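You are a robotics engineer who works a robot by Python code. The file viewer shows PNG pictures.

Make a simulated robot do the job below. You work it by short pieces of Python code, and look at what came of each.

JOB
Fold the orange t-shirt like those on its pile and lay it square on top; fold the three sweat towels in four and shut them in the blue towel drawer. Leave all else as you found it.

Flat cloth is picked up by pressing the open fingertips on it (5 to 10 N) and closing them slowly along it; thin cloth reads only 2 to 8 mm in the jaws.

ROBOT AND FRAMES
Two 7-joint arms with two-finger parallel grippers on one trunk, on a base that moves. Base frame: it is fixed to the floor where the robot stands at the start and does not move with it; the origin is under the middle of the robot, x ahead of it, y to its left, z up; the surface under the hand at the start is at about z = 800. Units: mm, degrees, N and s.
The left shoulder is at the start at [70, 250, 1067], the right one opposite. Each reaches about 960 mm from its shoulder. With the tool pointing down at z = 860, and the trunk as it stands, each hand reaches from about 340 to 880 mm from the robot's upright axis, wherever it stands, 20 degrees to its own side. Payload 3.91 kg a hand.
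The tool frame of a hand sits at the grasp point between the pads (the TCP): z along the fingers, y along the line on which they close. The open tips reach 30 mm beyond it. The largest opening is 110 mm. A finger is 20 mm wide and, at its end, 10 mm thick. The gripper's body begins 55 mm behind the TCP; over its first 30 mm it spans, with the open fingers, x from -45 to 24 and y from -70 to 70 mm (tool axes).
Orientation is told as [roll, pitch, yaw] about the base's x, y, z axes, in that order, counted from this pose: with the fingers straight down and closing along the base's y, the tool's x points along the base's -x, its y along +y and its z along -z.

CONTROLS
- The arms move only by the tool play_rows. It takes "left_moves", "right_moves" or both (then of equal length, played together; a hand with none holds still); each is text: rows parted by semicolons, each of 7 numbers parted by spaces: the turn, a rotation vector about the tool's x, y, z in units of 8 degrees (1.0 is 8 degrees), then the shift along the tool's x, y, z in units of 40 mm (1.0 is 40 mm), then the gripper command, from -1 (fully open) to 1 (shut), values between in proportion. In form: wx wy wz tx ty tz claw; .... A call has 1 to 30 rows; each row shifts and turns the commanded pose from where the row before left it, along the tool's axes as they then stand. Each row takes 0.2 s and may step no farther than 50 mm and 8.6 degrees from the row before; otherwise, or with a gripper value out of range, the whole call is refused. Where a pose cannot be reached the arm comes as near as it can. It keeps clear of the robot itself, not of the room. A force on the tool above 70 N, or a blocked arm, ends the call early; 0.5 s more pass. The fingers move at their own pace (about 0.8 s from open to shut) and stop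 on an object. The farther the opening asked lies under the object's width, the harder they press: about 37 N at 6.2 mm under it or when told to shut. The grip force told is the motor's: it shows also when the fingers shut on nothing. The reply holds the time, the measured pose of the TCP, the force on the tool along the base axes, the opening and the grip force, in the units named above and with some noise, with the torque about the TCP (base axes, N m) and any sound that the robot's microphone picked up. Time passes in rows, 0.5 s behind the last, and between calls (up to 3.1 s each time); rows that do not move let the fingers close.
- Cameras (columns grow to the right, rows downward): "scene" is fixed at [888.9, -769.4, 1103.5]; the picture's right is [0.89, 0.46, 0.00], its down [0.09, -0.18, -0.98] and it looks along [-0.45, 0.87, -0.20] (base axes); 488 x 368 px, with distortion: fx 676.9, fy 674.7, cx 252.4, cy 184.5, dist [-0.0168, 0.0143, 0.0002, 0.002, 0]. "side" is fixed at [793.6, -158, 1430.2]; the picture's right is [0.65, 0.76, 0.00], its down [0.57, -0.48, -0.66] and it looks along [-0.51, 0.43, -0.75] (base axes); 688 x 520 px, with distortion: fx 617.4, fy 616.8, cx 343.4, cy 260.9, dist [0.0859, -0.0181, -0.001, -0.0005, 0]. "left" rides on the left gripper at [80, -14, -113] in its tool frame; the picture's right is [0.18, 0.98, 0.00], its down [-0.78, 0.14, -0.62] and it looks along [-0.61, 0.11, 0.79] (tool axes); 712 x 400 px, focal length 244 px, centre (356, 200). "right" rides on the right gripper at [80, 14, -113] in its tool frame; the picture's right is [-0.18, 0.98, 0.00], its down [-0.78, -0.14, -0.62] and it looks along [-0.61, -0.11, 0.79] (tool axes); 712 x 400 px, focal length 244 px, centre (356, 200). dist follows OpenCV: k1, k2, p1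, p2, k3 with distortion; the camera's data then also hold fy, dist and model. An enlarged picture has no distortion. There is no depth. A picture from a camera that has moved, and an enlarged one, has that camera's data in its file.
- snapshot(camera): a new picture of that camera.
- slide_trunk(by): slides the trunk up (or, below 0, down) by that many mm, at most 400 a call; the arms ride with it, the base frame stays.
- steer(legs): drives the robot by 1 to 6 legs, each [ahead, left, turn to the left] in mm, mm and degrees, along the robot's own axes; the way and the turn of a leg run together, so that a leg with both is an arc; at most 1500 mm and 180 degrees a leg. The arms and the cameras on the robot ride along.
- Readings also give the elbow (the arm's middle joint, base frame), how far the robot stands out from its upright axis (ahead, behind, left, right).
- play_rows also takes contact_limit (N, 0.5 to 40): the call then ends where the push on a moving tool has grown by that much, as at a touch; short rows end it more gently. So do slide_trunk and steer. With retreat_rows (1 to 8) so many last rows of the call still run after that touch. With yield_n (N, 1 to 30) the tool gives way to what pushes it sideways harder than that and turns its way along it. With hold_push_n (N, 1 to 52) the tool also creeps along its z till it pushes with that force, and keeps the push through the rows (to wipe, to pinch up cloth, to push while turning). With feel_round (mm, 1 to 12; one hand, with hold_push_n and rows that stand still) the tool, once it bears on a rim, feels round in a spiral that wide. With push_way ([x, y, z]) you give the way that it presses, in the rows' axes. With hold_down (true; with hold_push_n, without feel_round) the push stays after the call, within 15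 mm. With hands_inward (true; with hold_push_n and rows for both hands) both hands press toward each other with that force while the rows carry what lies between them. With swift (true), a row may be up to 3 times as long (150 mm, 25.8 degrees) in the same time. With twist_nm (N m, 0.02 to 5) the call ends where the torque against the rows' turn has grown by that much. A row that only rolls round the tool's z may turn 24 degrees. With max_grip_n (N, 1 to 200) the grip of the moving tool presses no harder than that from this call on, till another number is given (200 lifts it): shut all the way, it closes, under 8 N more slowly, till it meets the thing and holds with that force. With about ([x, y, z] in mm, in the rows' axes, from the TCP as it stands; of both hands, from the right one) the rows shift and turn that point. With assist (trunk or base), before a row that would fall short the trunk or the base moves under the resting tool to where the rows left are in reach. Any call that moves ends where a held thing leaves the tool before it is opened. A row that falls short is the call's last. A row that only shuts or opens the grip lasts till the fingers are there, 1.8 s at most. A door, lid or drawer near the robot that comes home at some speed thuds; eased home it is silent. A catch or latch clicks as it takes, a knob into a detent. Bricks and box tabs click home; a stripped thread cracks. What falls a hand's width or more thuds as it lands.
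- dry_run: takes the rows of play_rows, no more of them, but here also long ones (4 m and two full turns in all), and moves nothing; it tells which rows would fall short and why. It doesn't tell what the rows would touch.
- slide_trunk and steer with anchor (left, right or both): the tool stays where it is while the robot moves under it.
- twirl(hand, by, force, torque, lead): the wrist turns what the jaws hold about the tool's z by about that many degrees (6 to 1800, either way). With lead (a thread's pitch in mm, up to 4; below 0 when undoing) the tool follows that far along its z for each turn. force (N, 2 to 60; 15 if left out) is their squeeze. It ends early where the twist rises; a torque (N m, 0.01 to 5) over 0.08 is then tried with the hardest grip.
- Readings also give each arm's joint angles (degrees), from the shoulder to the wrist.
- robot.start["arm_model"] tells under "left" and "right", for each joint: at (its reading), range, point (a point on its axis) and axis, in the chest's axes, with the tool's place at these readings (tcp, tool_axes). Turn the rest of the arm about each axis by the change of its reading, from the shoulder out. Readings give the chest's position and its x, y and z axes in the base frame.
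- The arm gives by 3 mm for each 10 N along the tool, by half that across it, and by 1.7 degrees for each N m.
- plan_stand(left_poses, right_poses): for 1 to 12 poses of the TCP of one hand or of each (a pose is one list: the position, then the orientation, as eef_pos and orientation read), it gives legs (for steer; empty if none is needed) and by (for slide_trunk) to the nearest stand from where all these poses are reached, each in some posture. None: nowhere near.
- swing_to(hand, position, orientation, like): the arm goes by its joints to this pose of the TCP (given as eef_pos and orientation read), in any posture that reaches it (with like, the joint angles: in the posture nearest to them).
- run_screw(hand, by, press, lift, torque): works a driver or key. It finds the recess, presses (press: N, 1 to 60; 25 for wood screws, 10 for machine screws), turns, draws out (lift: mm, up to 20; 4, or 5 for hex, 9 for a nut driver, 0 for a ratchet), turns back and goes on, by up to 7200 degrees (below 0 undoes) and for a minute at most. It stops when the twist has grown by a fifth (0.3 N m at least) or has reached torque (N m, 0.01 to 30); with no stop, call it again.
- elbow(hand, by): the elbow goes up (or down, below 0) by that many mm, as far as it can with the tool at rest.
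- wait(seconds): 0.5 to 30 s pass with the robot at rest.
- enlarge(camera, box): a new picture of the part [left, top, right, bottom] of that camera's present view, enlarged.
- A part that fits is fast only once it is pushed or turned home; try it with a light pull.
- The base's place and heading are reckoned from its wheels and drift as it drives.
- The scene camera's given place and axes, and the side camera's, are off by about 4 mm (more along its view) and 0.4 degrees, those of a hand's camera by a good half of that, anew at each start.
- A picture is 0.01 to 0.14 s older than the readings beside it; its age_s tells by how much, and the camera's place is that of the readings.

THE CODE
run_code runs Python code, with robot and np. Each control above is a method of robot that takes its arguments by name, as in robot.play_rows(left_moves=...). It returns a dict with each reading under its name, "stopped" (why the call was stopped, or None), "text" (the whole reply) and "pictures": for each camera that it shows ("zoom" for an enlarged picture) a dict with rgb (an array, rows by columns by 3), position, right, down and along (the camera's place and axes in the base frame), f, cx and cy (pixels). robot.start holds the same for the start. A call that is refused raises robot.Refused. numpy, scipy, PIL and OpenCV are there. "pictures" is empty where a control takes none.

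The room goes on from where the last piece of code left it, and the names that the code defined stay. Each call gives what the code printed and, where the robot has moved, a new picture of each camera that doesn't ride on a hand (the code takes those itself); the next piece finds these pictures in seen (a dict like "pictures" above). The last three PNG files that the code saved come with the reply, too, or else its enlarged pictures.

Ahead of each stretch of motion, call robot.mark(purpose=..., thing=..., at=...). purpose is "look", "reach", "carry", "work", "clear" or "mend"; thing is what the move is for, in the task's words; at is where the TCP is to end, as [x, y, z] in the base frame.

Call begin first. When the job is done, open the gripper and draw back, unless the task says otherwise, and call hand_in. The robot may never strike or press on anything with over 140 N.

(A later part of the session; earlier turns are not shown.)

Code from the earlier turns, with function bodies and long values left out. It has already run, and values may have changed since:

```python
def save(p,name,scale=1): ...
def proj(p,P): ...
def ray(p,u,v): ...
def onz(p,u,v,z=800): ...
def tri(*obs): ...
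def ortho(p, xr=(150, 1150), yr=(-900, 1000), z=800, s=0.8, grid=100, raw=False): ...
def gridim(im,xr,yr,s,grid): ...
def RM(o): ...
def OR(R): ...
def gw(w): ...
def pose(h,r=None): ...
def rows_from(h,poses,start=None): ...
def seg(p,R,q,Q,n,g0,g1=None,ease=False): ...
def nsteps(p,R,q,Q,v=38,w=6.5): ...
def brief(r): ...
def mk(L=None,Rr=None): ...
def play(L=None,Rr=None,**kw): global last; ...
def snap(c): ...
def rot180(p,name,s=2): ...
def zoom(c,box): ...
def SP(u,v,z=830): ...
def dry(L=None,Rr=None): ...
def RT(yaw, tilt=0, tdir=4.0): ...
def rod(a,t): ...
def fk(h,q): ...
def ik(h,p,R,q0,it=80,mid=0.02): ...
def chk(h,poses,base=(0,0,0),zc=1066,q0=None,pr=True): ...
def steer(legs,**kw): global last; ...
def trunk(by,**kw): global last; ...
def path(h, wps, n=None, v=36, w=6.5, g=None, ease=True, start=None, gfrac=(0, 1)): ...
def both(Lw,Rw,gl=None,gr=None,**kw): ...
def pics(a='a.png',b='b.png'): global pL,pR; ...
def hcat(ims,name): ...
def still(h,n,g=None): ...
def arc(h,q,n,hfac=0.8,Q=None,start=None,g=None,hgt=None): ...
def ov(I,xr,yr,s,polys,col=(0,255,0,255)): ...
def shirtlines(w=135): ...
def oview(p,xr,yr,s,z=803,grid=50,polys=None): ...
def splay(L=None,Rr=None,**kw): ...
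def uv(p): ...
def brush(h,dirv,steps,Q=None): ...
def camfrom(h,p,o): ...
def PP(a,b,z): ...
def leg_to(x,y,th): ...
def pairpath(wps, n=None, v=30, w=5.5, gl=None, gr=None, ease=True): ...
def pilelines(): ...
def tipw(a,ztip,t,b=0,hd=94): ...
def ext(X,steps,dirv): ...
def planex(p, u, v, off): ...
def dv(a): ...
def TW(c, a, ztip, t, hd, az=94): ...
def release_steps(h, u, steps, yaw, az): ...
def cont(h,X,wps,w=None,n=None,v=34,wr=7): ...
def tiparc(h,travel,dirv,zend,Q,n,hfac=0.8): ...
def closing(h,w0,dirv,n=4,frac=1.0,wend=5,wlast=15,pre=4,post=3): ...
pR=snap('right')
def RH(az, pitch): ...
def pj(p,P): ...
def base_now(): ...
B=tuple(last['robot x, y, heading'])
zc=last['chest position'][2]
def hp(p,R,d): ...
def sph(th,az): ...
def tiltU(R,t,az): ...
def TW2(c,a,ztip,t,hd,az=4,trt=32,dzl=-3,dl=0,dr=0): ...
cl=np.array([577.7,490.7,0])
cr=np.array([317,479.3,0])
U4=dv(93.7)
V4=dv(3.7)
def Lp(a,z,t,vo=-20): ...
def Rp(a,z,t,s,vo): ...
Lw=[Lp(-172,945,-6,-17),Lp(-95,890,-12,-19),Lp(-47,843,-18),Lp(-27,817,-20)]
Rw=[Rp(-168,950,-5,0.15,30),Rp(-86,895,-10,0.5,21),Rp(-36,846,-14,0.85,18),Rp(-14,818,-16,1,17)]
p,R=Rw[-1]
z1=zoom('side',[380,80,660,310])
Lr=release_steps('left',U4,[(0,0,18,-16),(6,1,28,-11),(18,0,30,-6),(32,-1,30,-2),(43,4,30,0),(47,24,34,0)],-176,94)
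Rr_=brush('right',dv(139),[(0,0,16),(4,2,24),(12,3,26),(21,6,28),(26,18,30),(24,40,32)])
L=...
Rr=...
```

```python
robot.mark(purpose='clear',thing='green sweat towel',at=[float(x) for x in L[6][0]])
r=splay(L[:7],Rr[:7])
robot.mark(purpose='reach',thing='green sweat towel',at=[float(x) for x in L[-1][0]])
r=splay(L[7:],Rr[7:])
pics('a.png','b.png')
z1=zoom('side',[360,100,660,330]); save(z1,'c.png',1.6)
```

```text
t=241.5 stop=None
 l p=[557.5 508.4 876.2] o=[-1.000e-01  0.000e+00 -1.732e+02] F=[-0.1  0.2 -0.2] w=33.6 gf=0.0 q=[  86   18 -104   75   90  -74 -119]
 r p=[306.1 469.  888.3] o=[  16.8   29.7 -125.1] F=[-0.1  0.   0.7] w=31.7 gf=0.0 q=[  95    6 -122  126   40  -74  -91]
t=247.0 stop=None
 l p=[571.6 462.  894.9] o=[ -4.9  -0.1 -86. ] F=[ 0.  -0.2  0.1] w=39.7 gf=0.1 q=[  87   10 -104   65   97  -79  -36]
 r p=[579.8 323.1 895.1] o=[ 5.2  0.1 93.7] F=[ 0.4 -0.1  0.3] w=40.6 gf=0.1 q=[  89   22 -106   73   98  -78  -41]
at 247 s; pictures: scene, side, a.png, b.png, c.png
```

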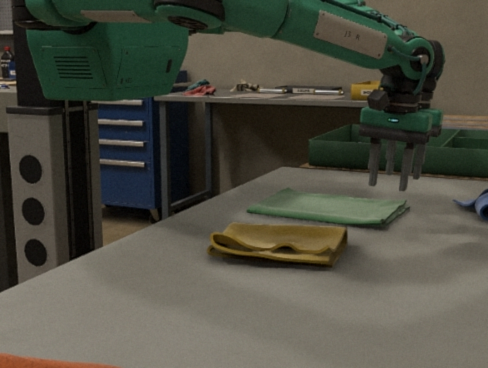

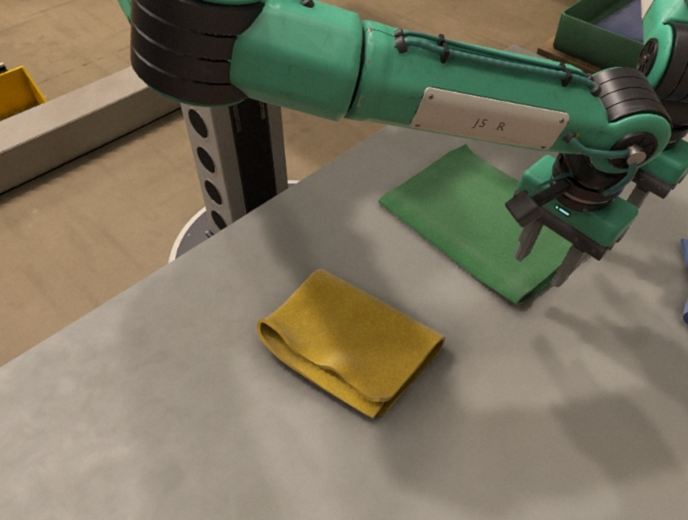

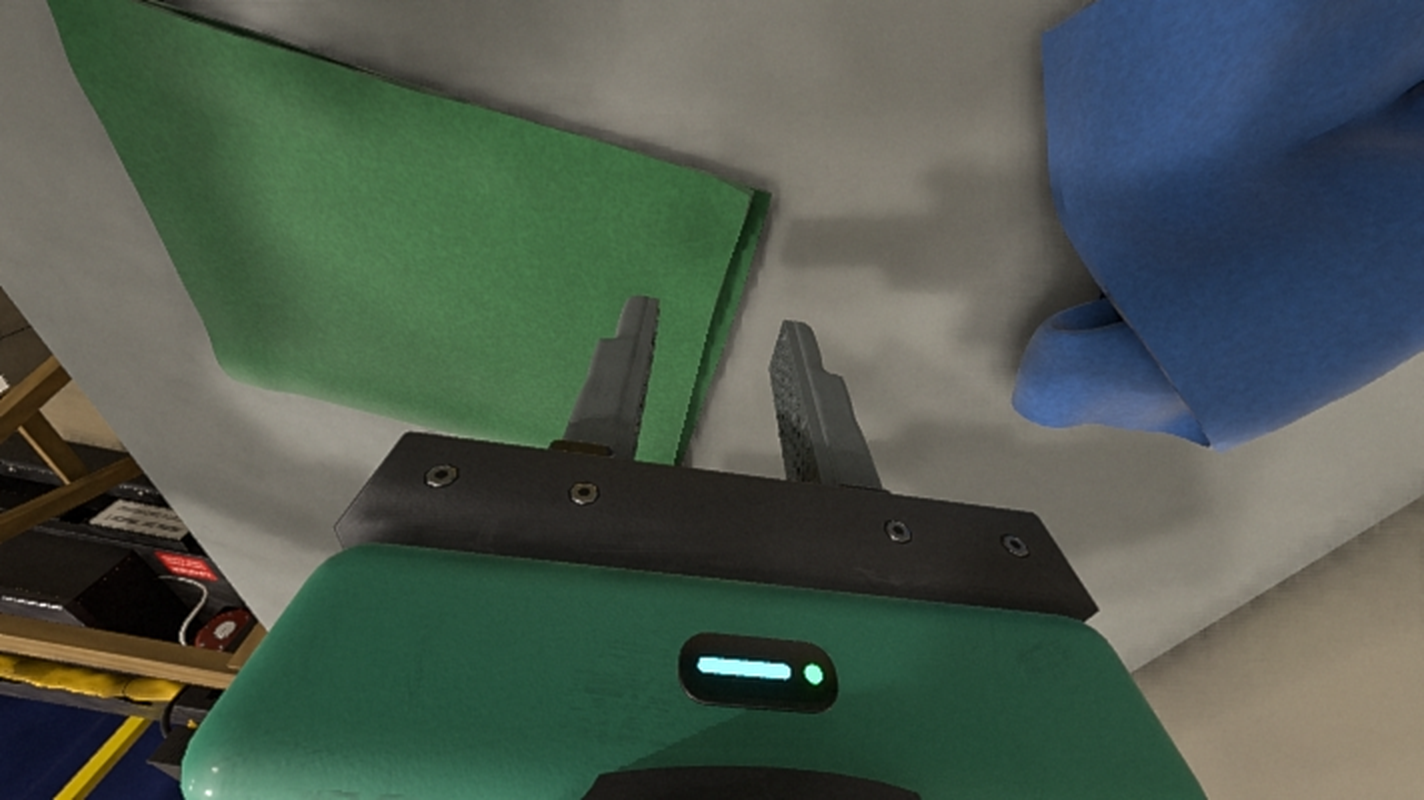

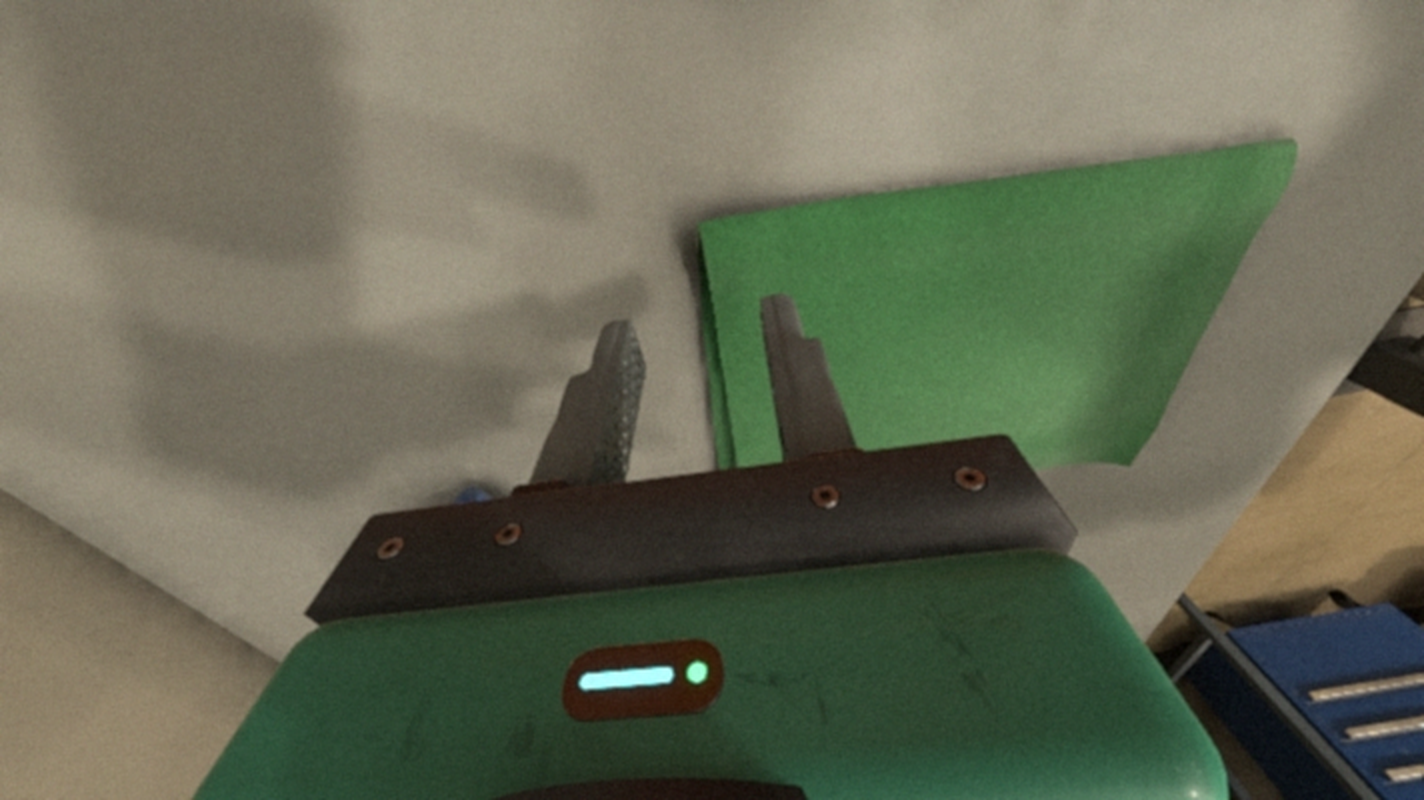

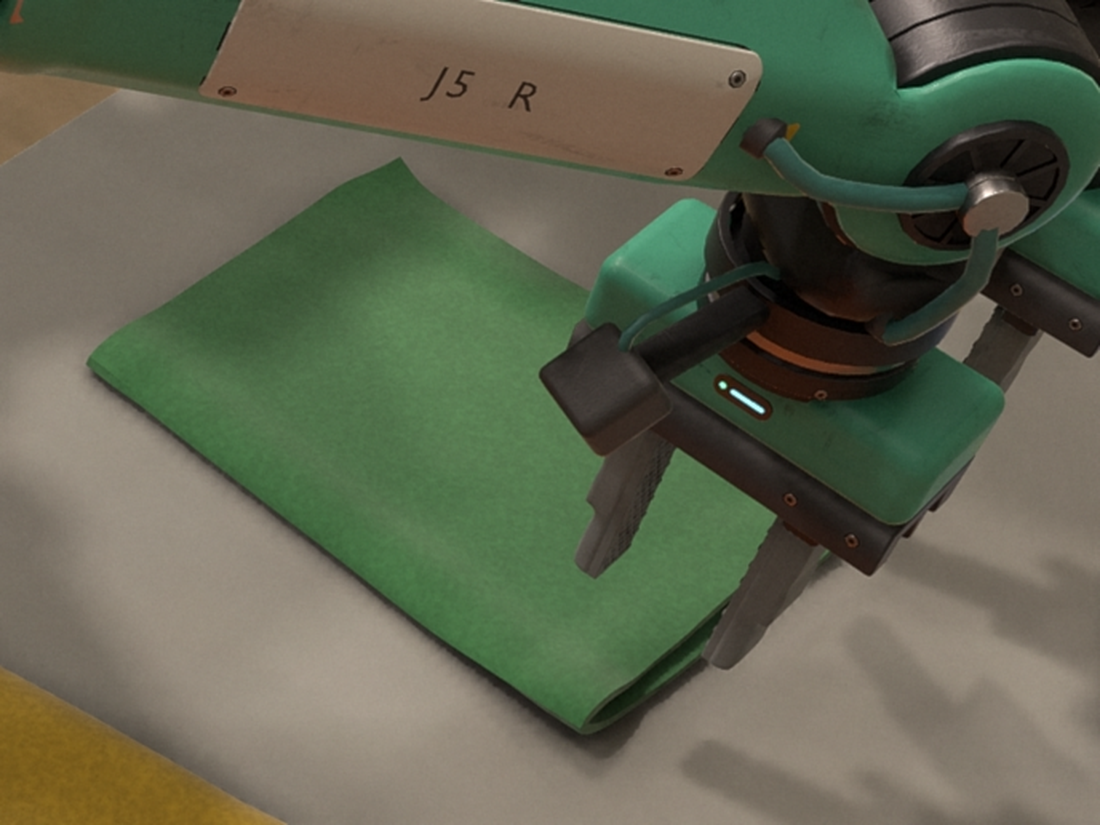

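```python
print('L far-open corner bottom',onz(pL,771/2,193/2,803),'top',onz(pL,752/2,190/2,807))
print('L far edge',onz(pL,715/2,365/2,803),onz(pL,682/2,463/2,803))
print('L near spine',onz(pL,220/2,366/2,808),'near edge',onz(pL,75/2,70/2,810))
print('R far spine',onz(pR,699/2,226/2,810),'far edge',onz(pR,703/2,300/2,803),onz(pR,718/2,465/2,803),'top',onz(pR,735/2,465/2,808))
print('R near spine',onz(pR,1295/2,141/2,808),'near open',onz(pR,1131/2,465/2,815))
print(tri((pR,1131/2,465/2),(z1,400/1.6,158/1.6)))
A=oview(pL,(280,680),(250,560),2,z=805); Bq=oview(pR,(280,680),(250,560),2,z=805)
hcat([A,Bq],'a.png')
pBlue1=pL
```

```text
L far-open corner bottom [579.82640671 492.73789288 803.        ] top [571.98929862 492.77151981 807.        ]
L far edge [578.83856115 406.89091983 803.        ] [577.37581543 333.75102182 803.        ]
L near spine [317.83414937 327.77118526 808.        ] near edge [315.83367547 466.77792988 810.        ]
R far spine [575.34456531 305.82362135 810.        ] far edge [577.74977265 341.55093003 803.        ] [582.33943705 447.85290805 803.        ] top [572.55315965 444.86960721 808.        ]
R near spine [329.11393649 307.31514693 808.        ] near open [328.37456064 487.9317672  815.        ]
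(array([299.89881624, 519.0366927 , 794.30173374]), [3.286586855263877, 3.2865868552637942])
at 247 s; pictures: a.png
```

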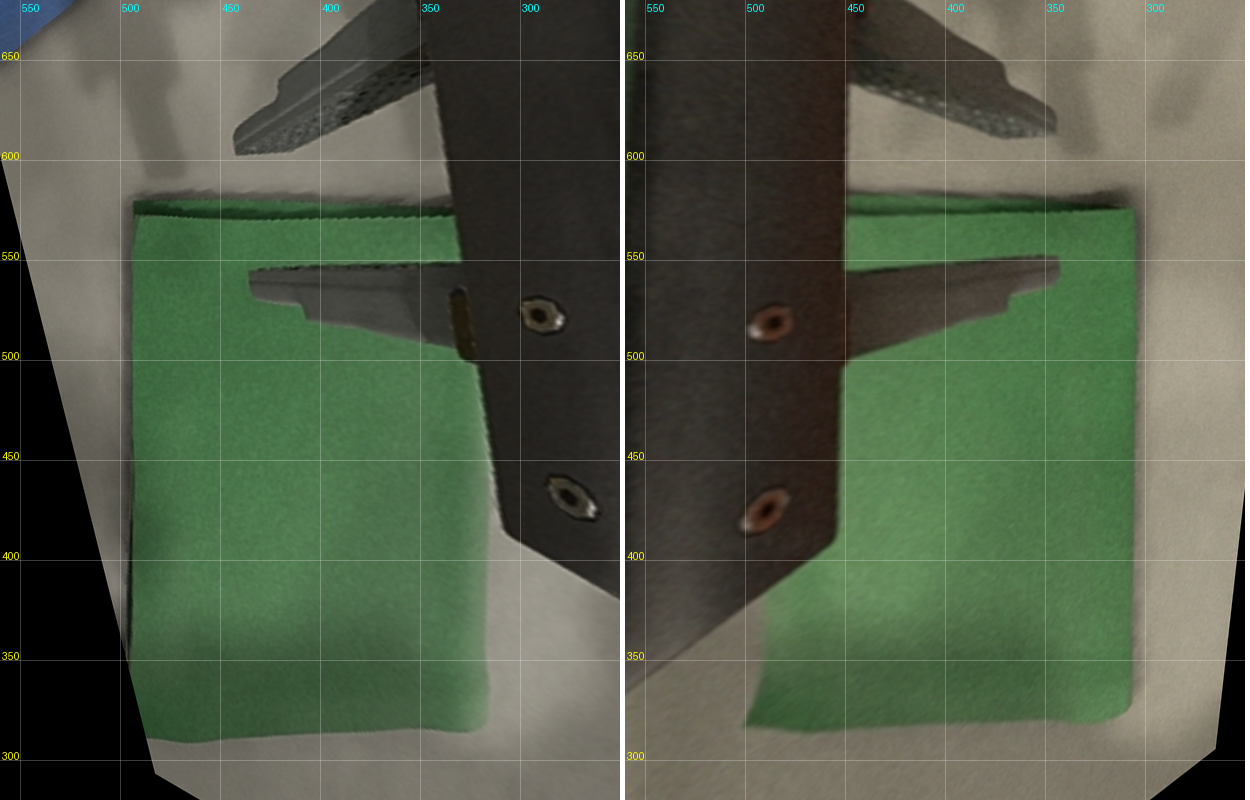

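```python
QL=RT(-90,5,180); QR=RT(90,5,180)
tl=np.array([564.5,468,807.]); tr=np.array([562,333,804.])
robot.mark(purpose='reach',thing='green sweat towel',at=[float(x) for x in tl-QL[:,2]*30])
L,Rr=both([hp(tl+[0,0,18],QL,30),hp(tl,QL,30)],[hp(tr+[0,0,18],QR,30),hp(tr,QR,30)],gl=gw(42),gr=gw(42),v=20)
r=splay(L,Rr)
pics('a.png','b.png')
```

```text
t=248.5 stop=None
 l p=[567.  468.4 836.5] o=[ -4.9   0.1 -90.3] F=[ 0.1 -0.2  0.2] w=42.6 gf=0.1 q=[  82    9 -104   62   94  -76  -41]
 r p=[564.4 333.1 834. ] o=[ 5.  -0.1 90.1] F=[ 0.2  0.1 -0.2] w=40.6 gf=0.1 q=[  84   21 -108   72   95  -72  -35]
at 249 s; pictures: scene, side, a.png, b.png
```

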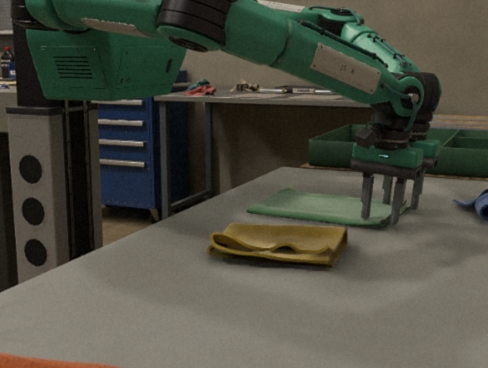

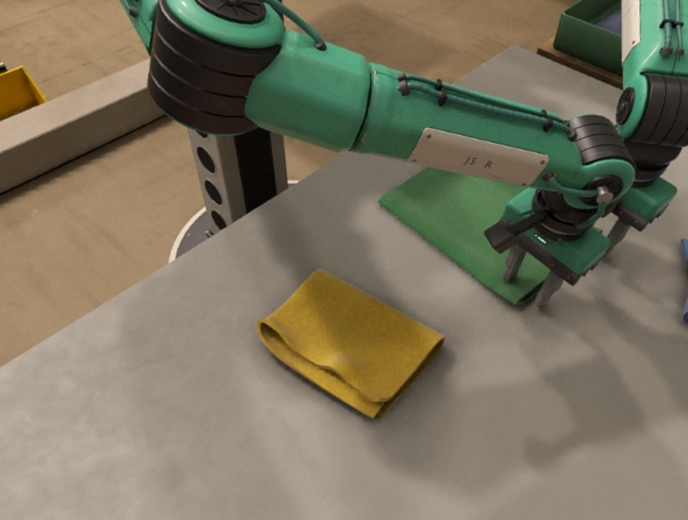

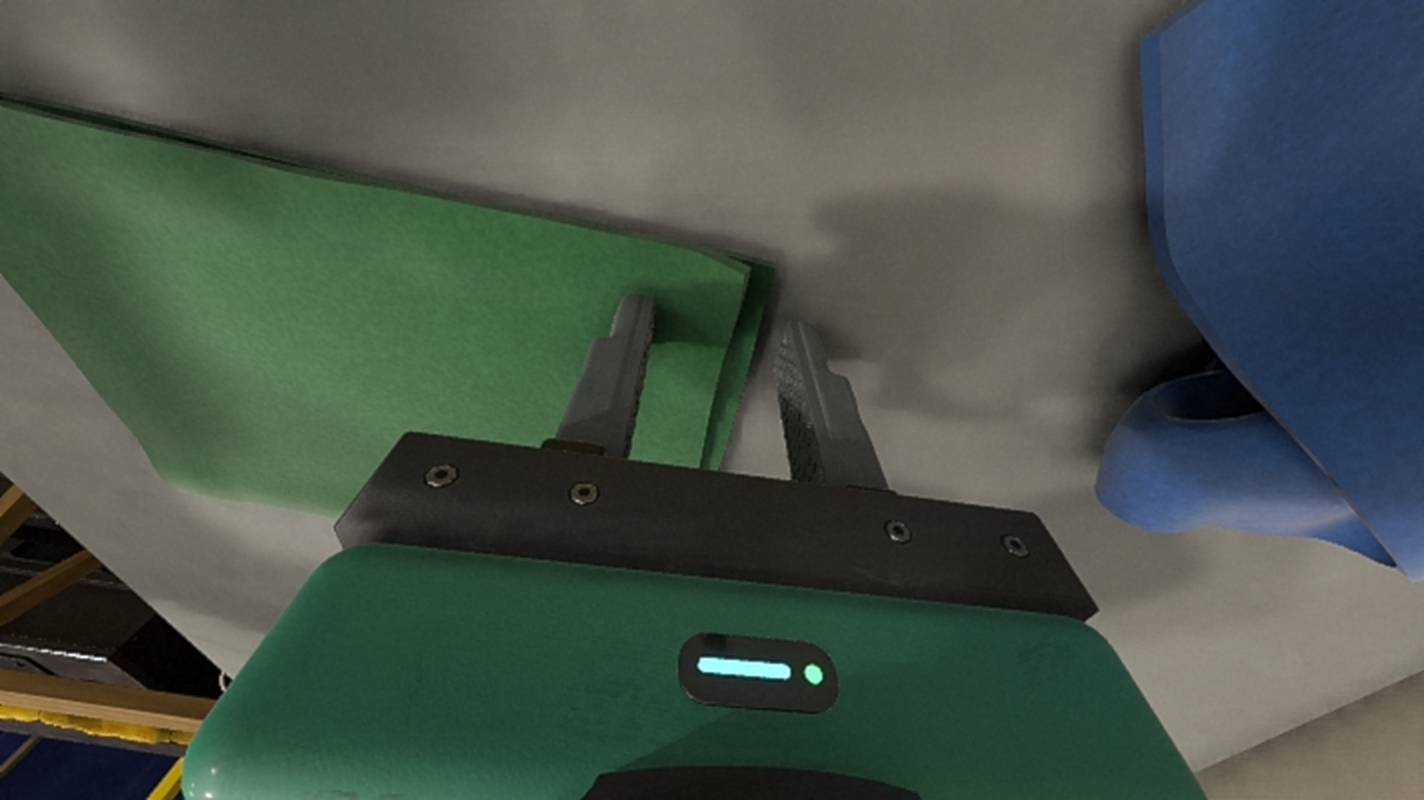

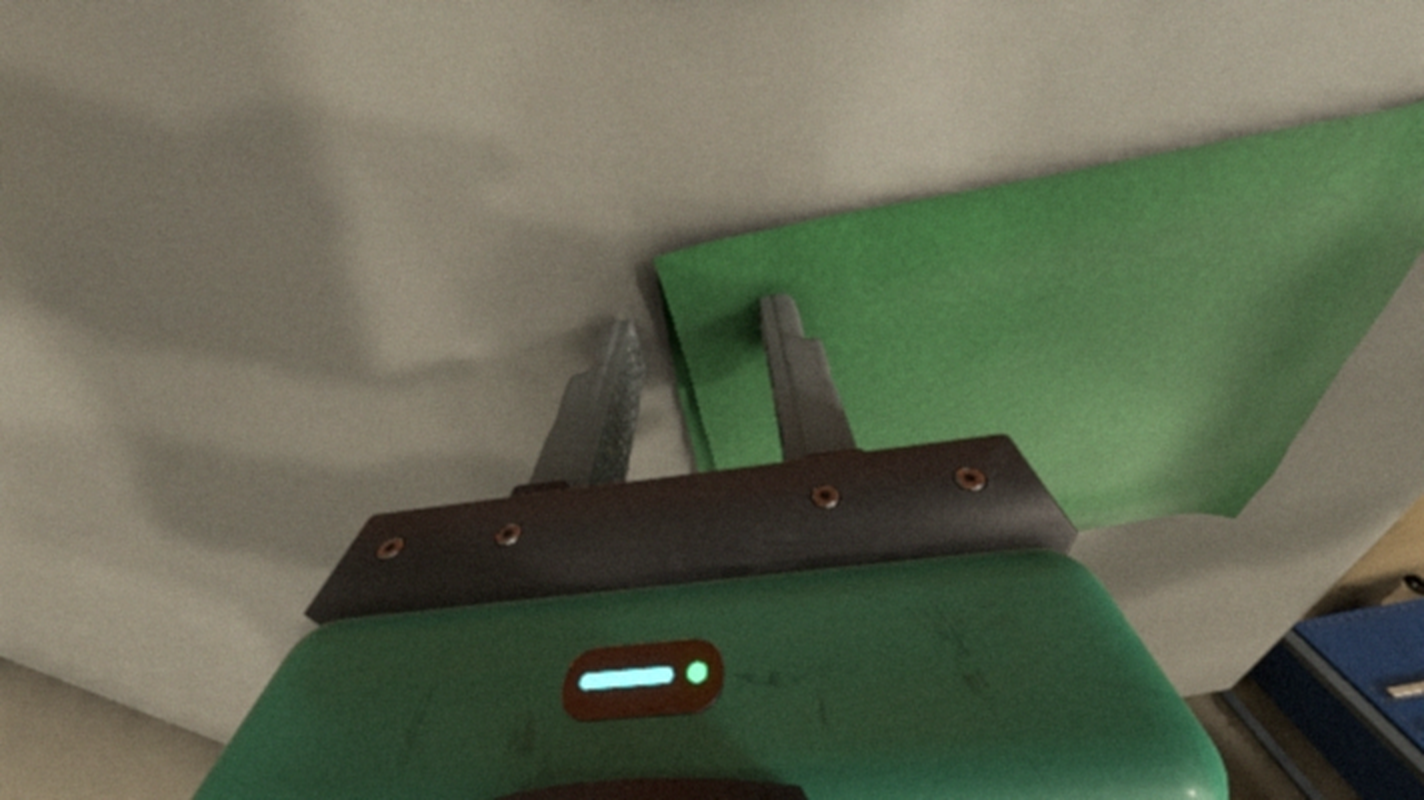

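```python
pBlue2=pL
r=splay(closing('left',42,dv(180)),closing('right',42,dv(180)),hold_push_n=7)
pics('a.png','b.png')
```

```text
t=256.1 stop=None
 l p=[547.9 467.5 833.4] o=[ -4.9   0.1 -90.1] F=[ 2.1 -1.2  6.8] w=7.4 gf=12.7 q=[  82   11 -104   67   92  -75  -38]
 r p=[545.5 334.5 829.7] o=[ 4.9 -0.4 90.3] F=[1.8 0.9 6.4] w=7.4 gf=16.3 q=[  84   22 -108   76   93  -71  -33]
at 256 s; pictures: scene, side, a.png, b.png
```

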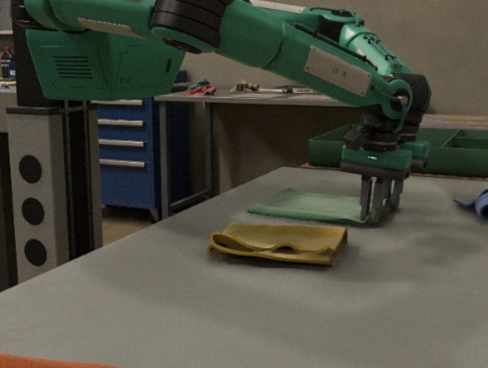

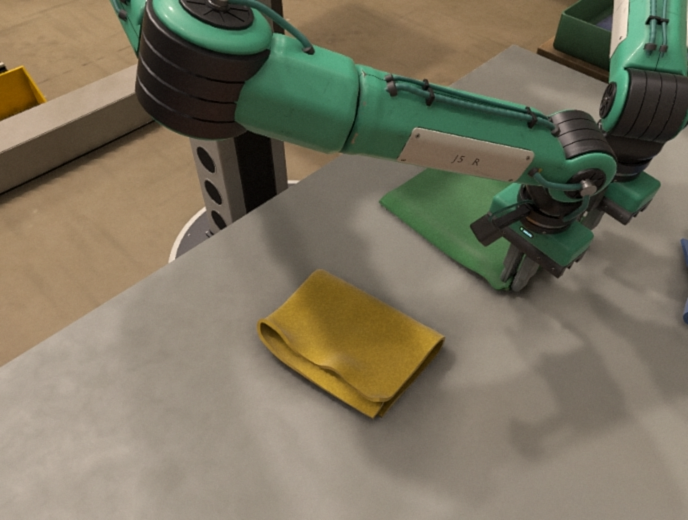

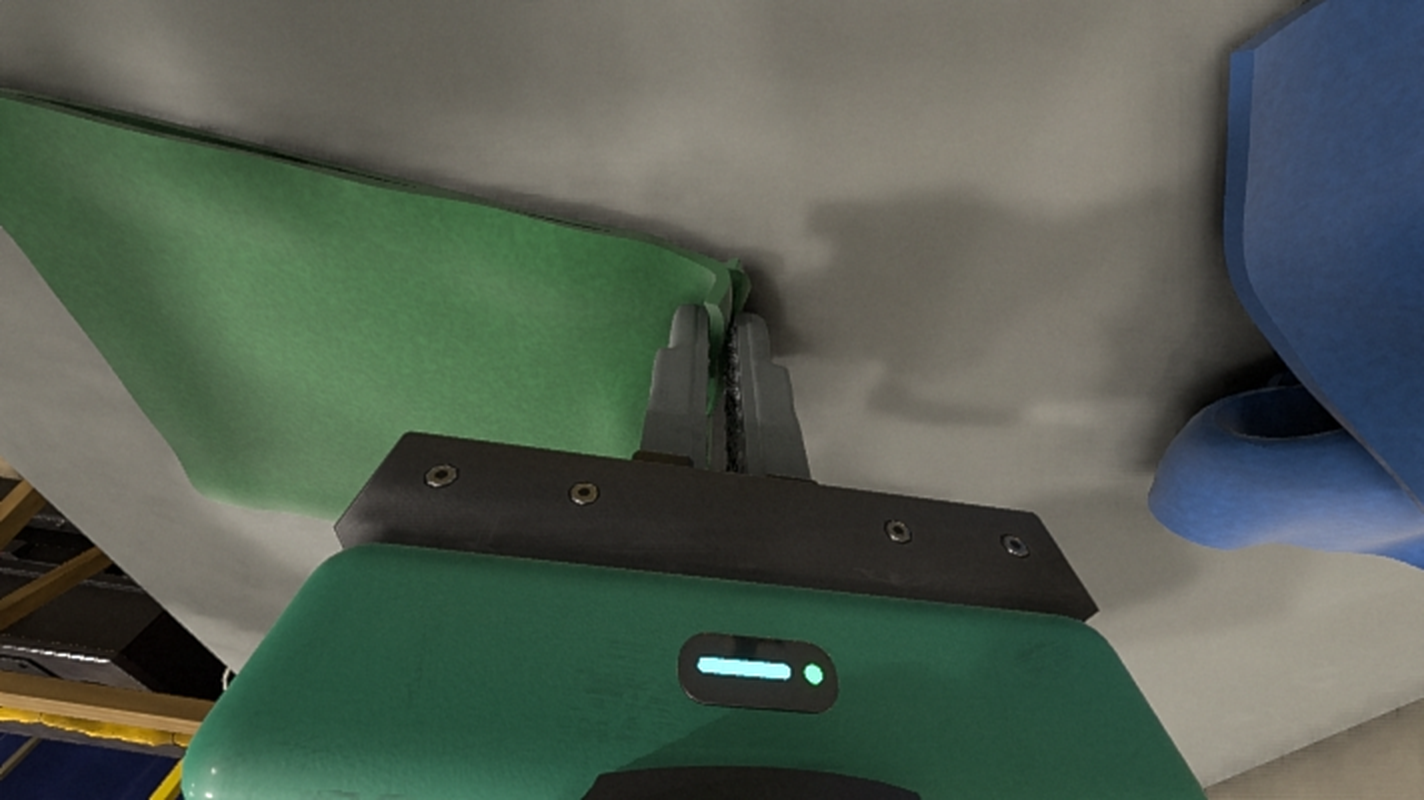

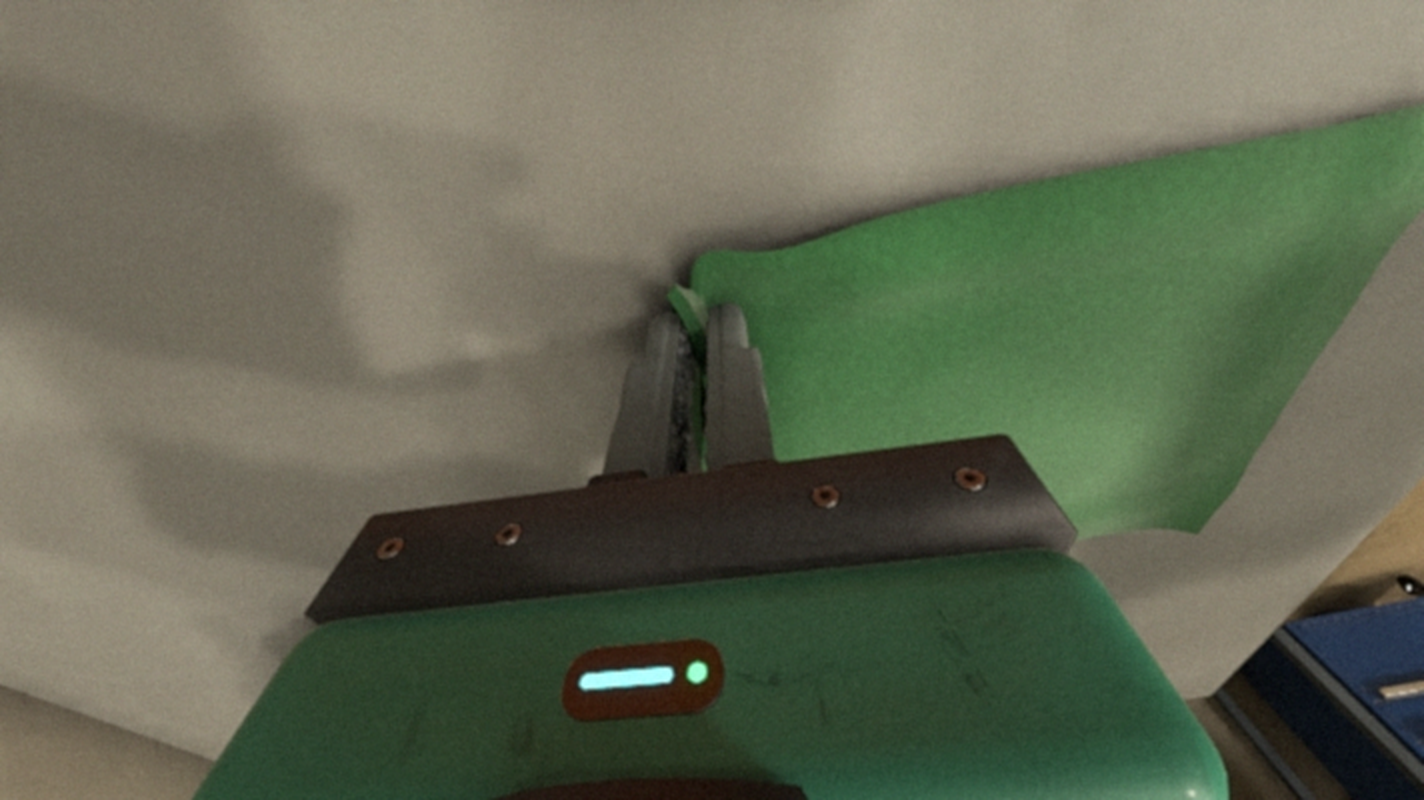

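```python
L=tiparc('left',191,dv(180),824,RT(-90,-6,180),14); Rr=tiparc('right',183,dv(180),822,RT(90,-6,180),14)
print(dry(L,Rr))
robot.mark(purpose='work',thing='green sweat towel',at=[float(x) for x in L[-1][0]])
r=splay(L[:6],Rr[:6])
LG,RG=L,Rr
pics('a.png','b.png')
z1=zoom('scene',[240,120,440,250]); save(z1,'c.png',2)
```

```text
every row is in reach
t=258.5 stop=None
 l p=[472.  468.8 912. ] o=[ -0.4   0.  -90.2] F=[-0.1 -0.8  0.1] w=6.1 gf=7.8 q=[  90   20 -104   93   89  -76  -21]
 r p=[472.  335.3 904.6] o=[ 0.5  0.  89.9] F=[0.1 0.7 0.1] w=7.0 gf=15.1 q=[  92   29 -108   99   89  -73  -16]
at 259 s; pictures: scene, side, a.png, b.png, c.png
```

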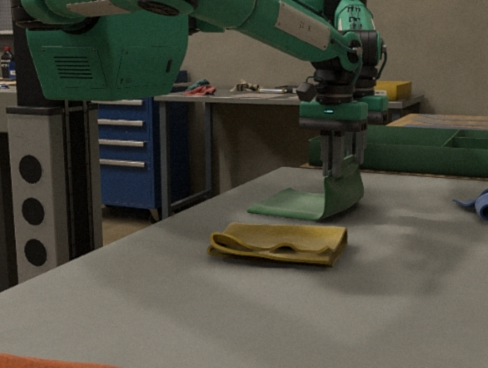

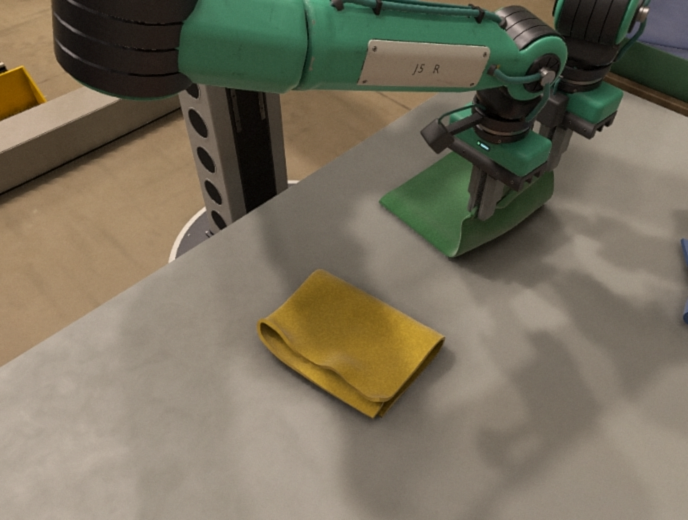

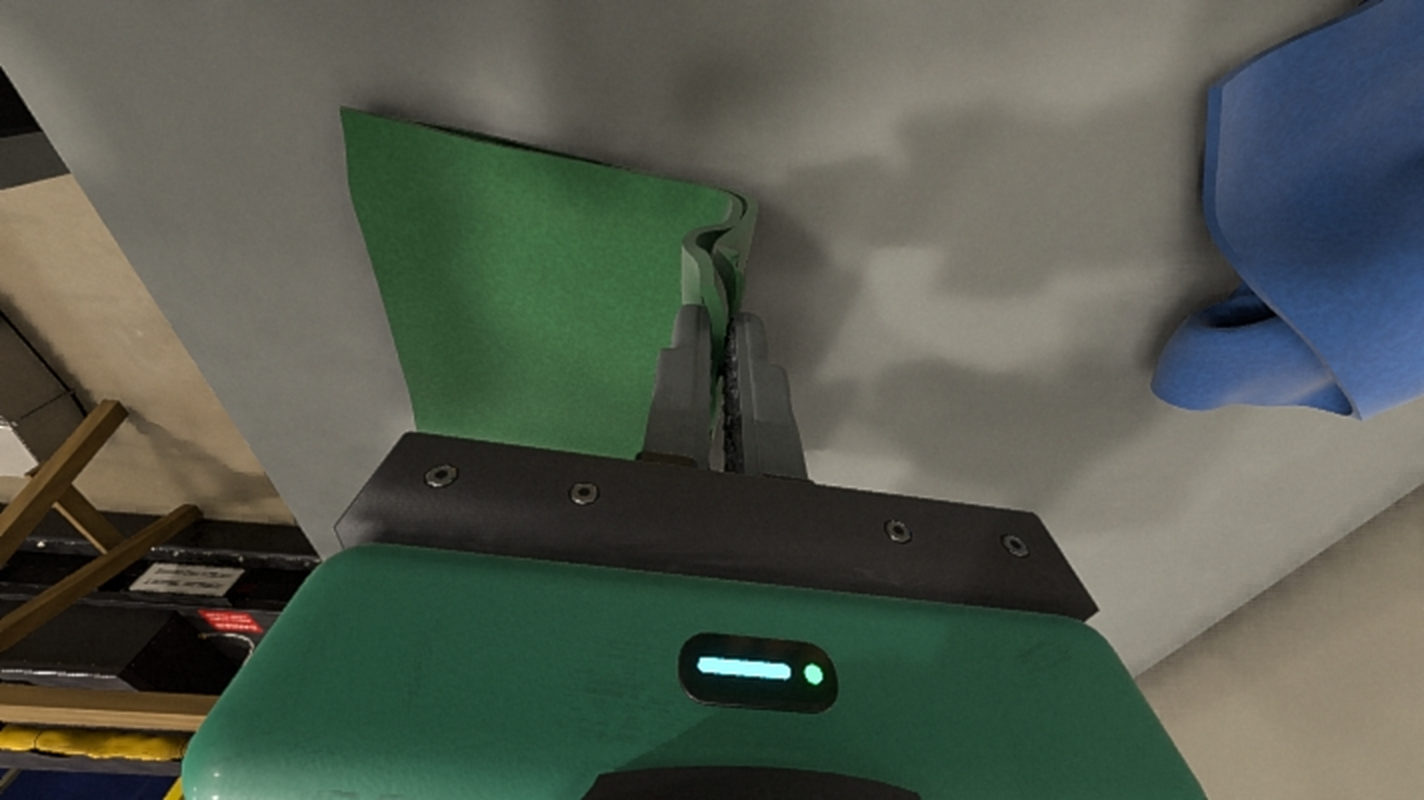

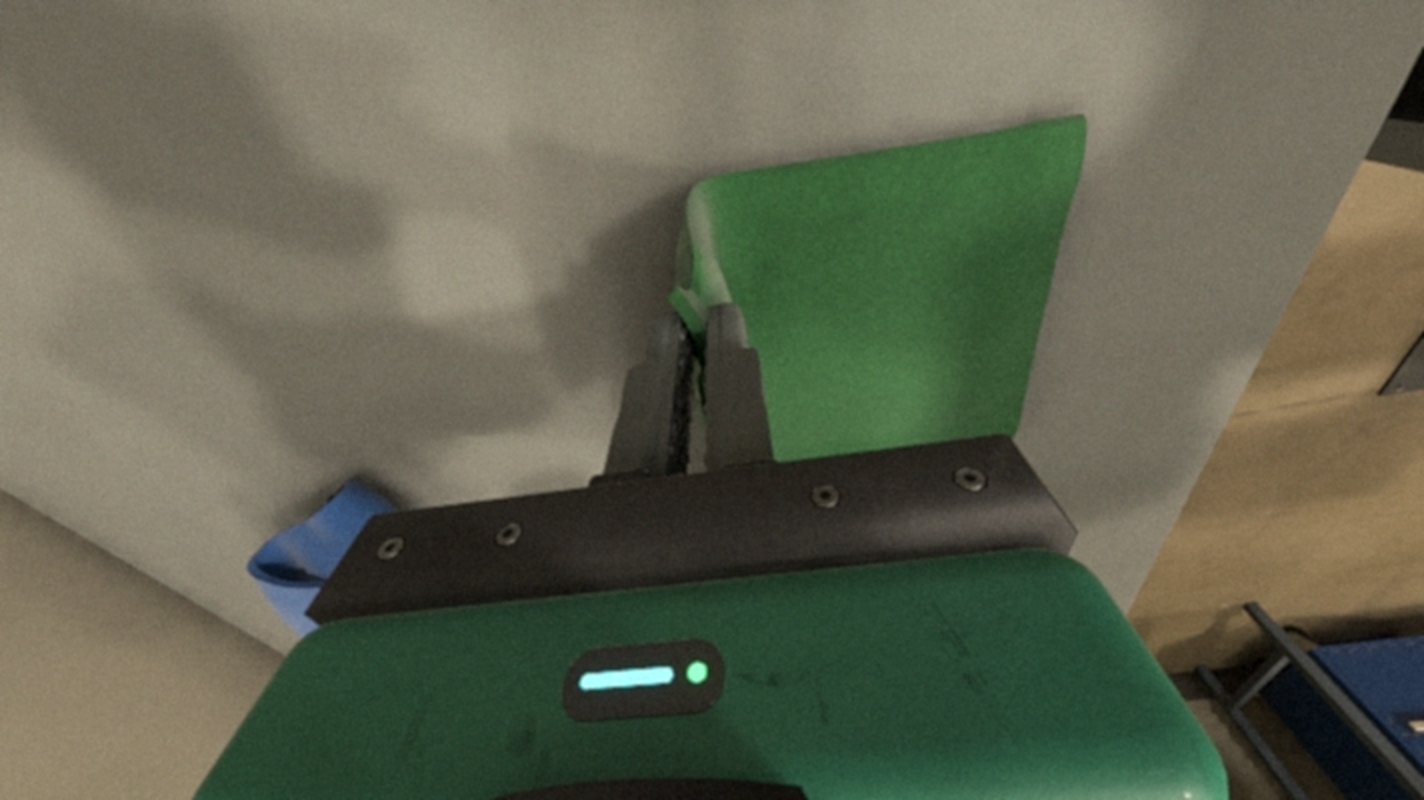

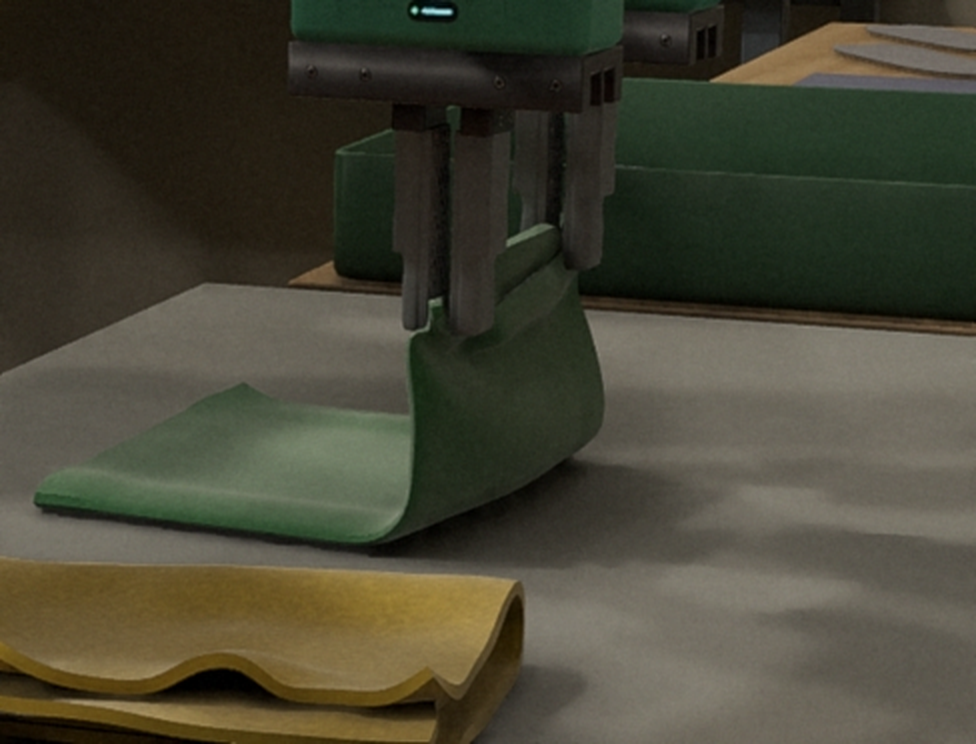

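```python
def ext(X,d,k0=6):
    n=len(X)-k0
    return [(p+np.array(d)*((i+1)/n),R,g) for i,(p,R,g) in enumerate(X[k0:])]
L=ext(LG,[-15,0,0]); Rr=ext(RG,[-19,0,0])
print(L[-1][0]+L[-1][1][:,2]*30,Rr[-1][0]+Rr[-1][1][:,2]*30)
robot.mark(purpose='work',thing='green sweat towel',at=[float(x) for x in L[-1][0]])
r=splay(L,Rr)
pics('a.png','b.png')
z1=zoom('scene',[220,140,380,250]); save(z1,'c.png',2)
```

```text
[339.33758726 467.55664083 824.        ] [340.93643483 334.69525232 822.        ]
t=261.2 stop=None
 l p=[336.9 467.1 853.6] o=[  6.2   0.  -90. ] F=[-0.9 -0.7  0.9] w=6.1 gf=8.6 q=[  85   23 -111  117   69  -72    5]
 r p=[339.  333.6 852.9] o=[-5.5  0.1 90.1] F=[-0.2  1.9  0.6] w=7.0 gf=14.8 q=[  87   31 -114  122   68  -71   10]
at 261 s; pictures: scene, side, a.png, b.png, c.png
```

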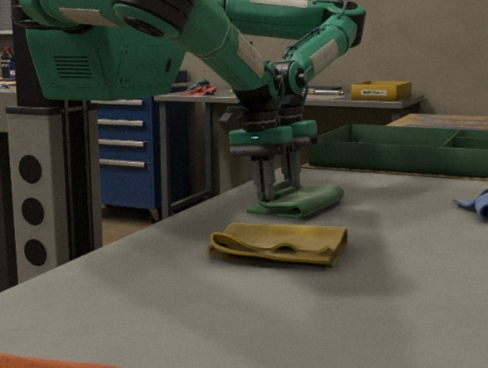

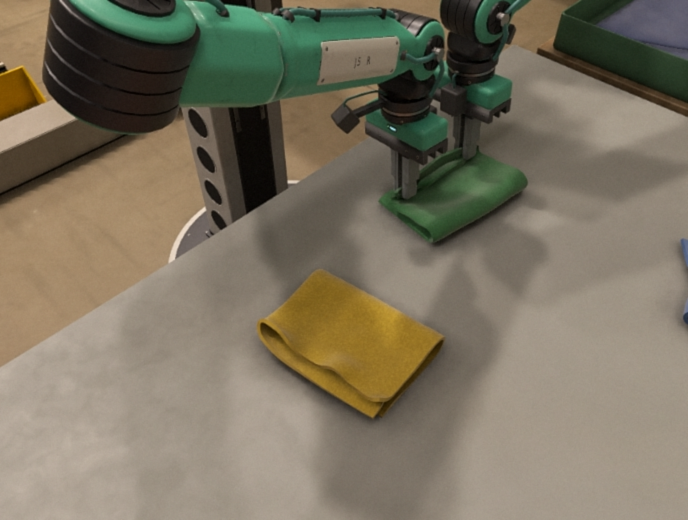

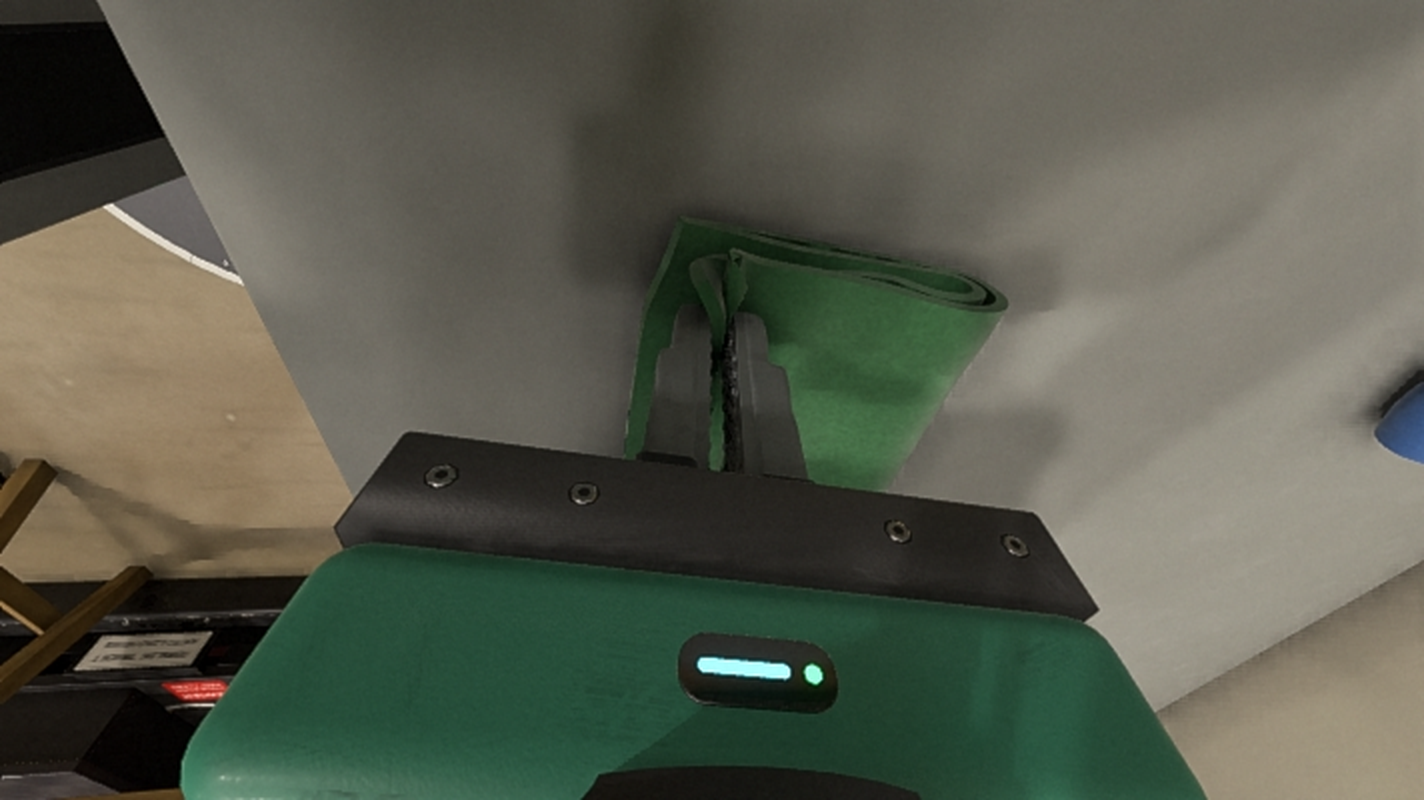

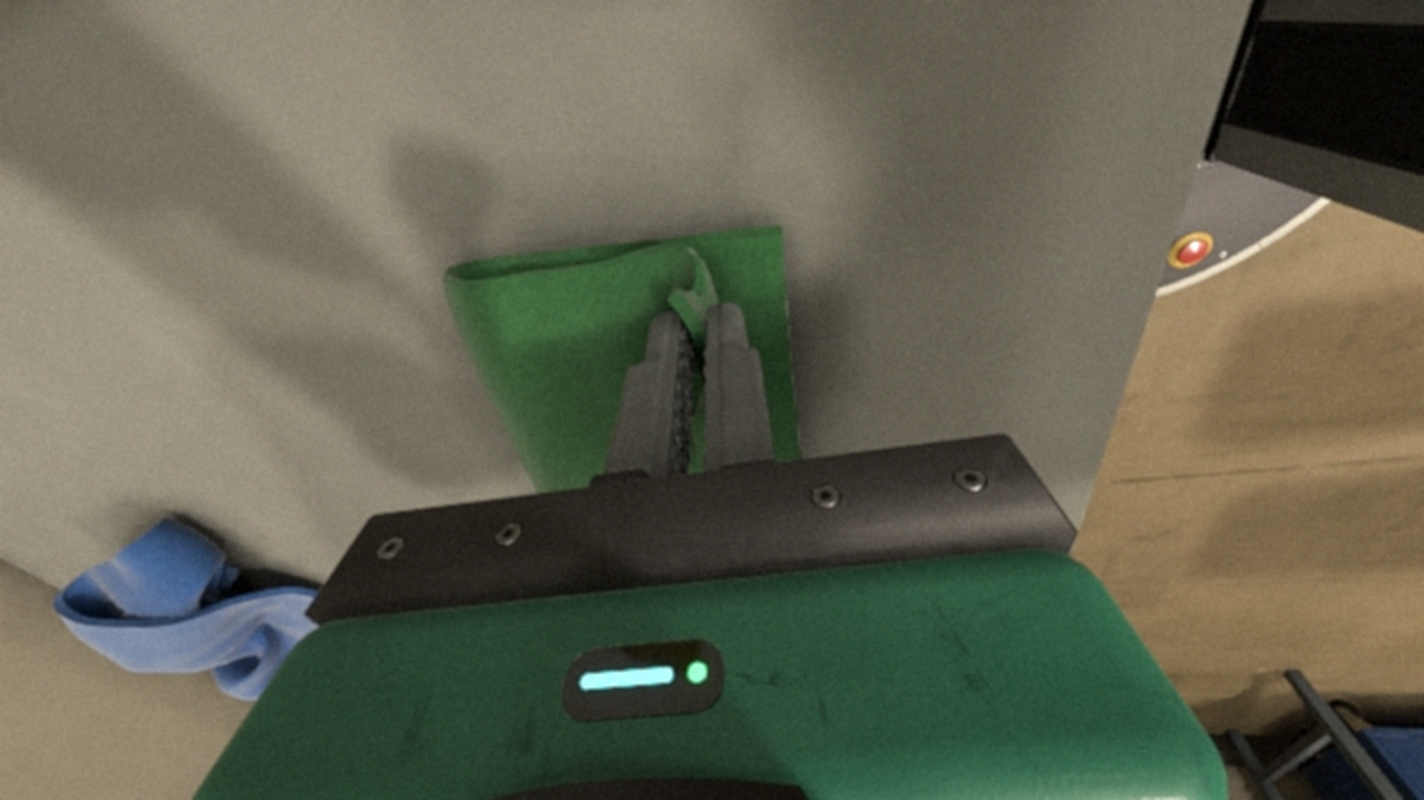

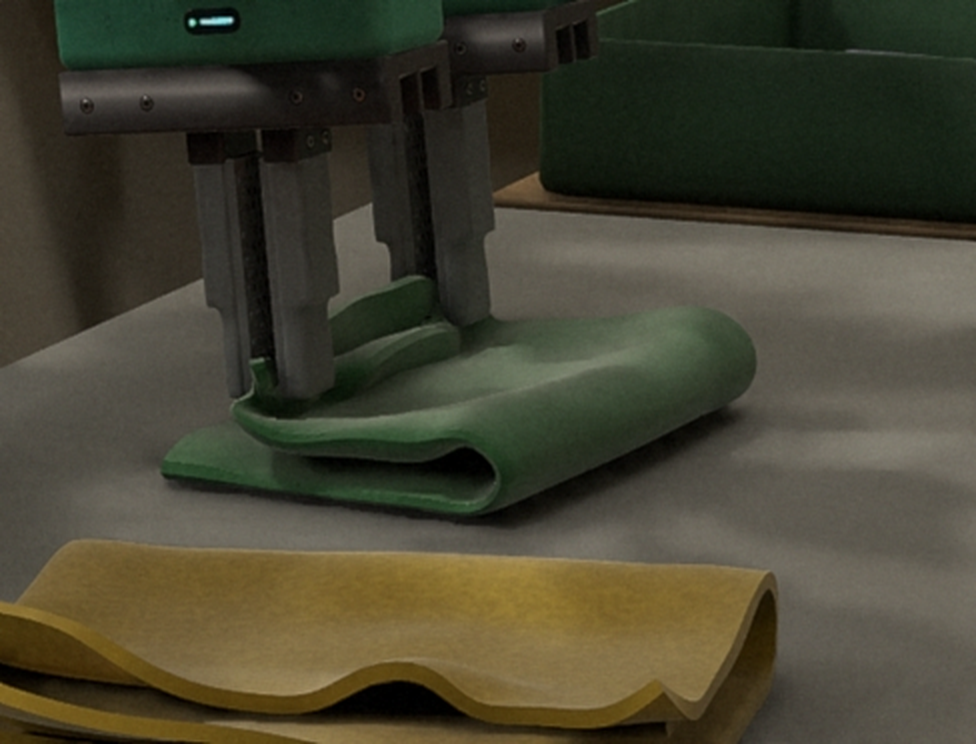

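```python
za=zoom('left',[290,80,520,250]); save(za,'a.png',1.8)
zb=zoom('right',[210,90,420,250]); save(zb,'b.png',1.8)
zc_=zoom('side',[360,120,540,260]); save(zc_,'c.png',1.6)
print(onz(pL,682/2,217/2,810),onz(pL,628/2,430/2,806),onz(pR,781/2,228/2,808),onz(pR,800/2,455/2,806))
```

```text
[326.42190267 497.08340213 810.        ] [316.53327351 402.32007258 806.        ] [316.22468539 308.4620654  808.        ] [317.16629859 412.09992676 806.        ]
at 261 s; pictures: a.png, b.png, c.png
```

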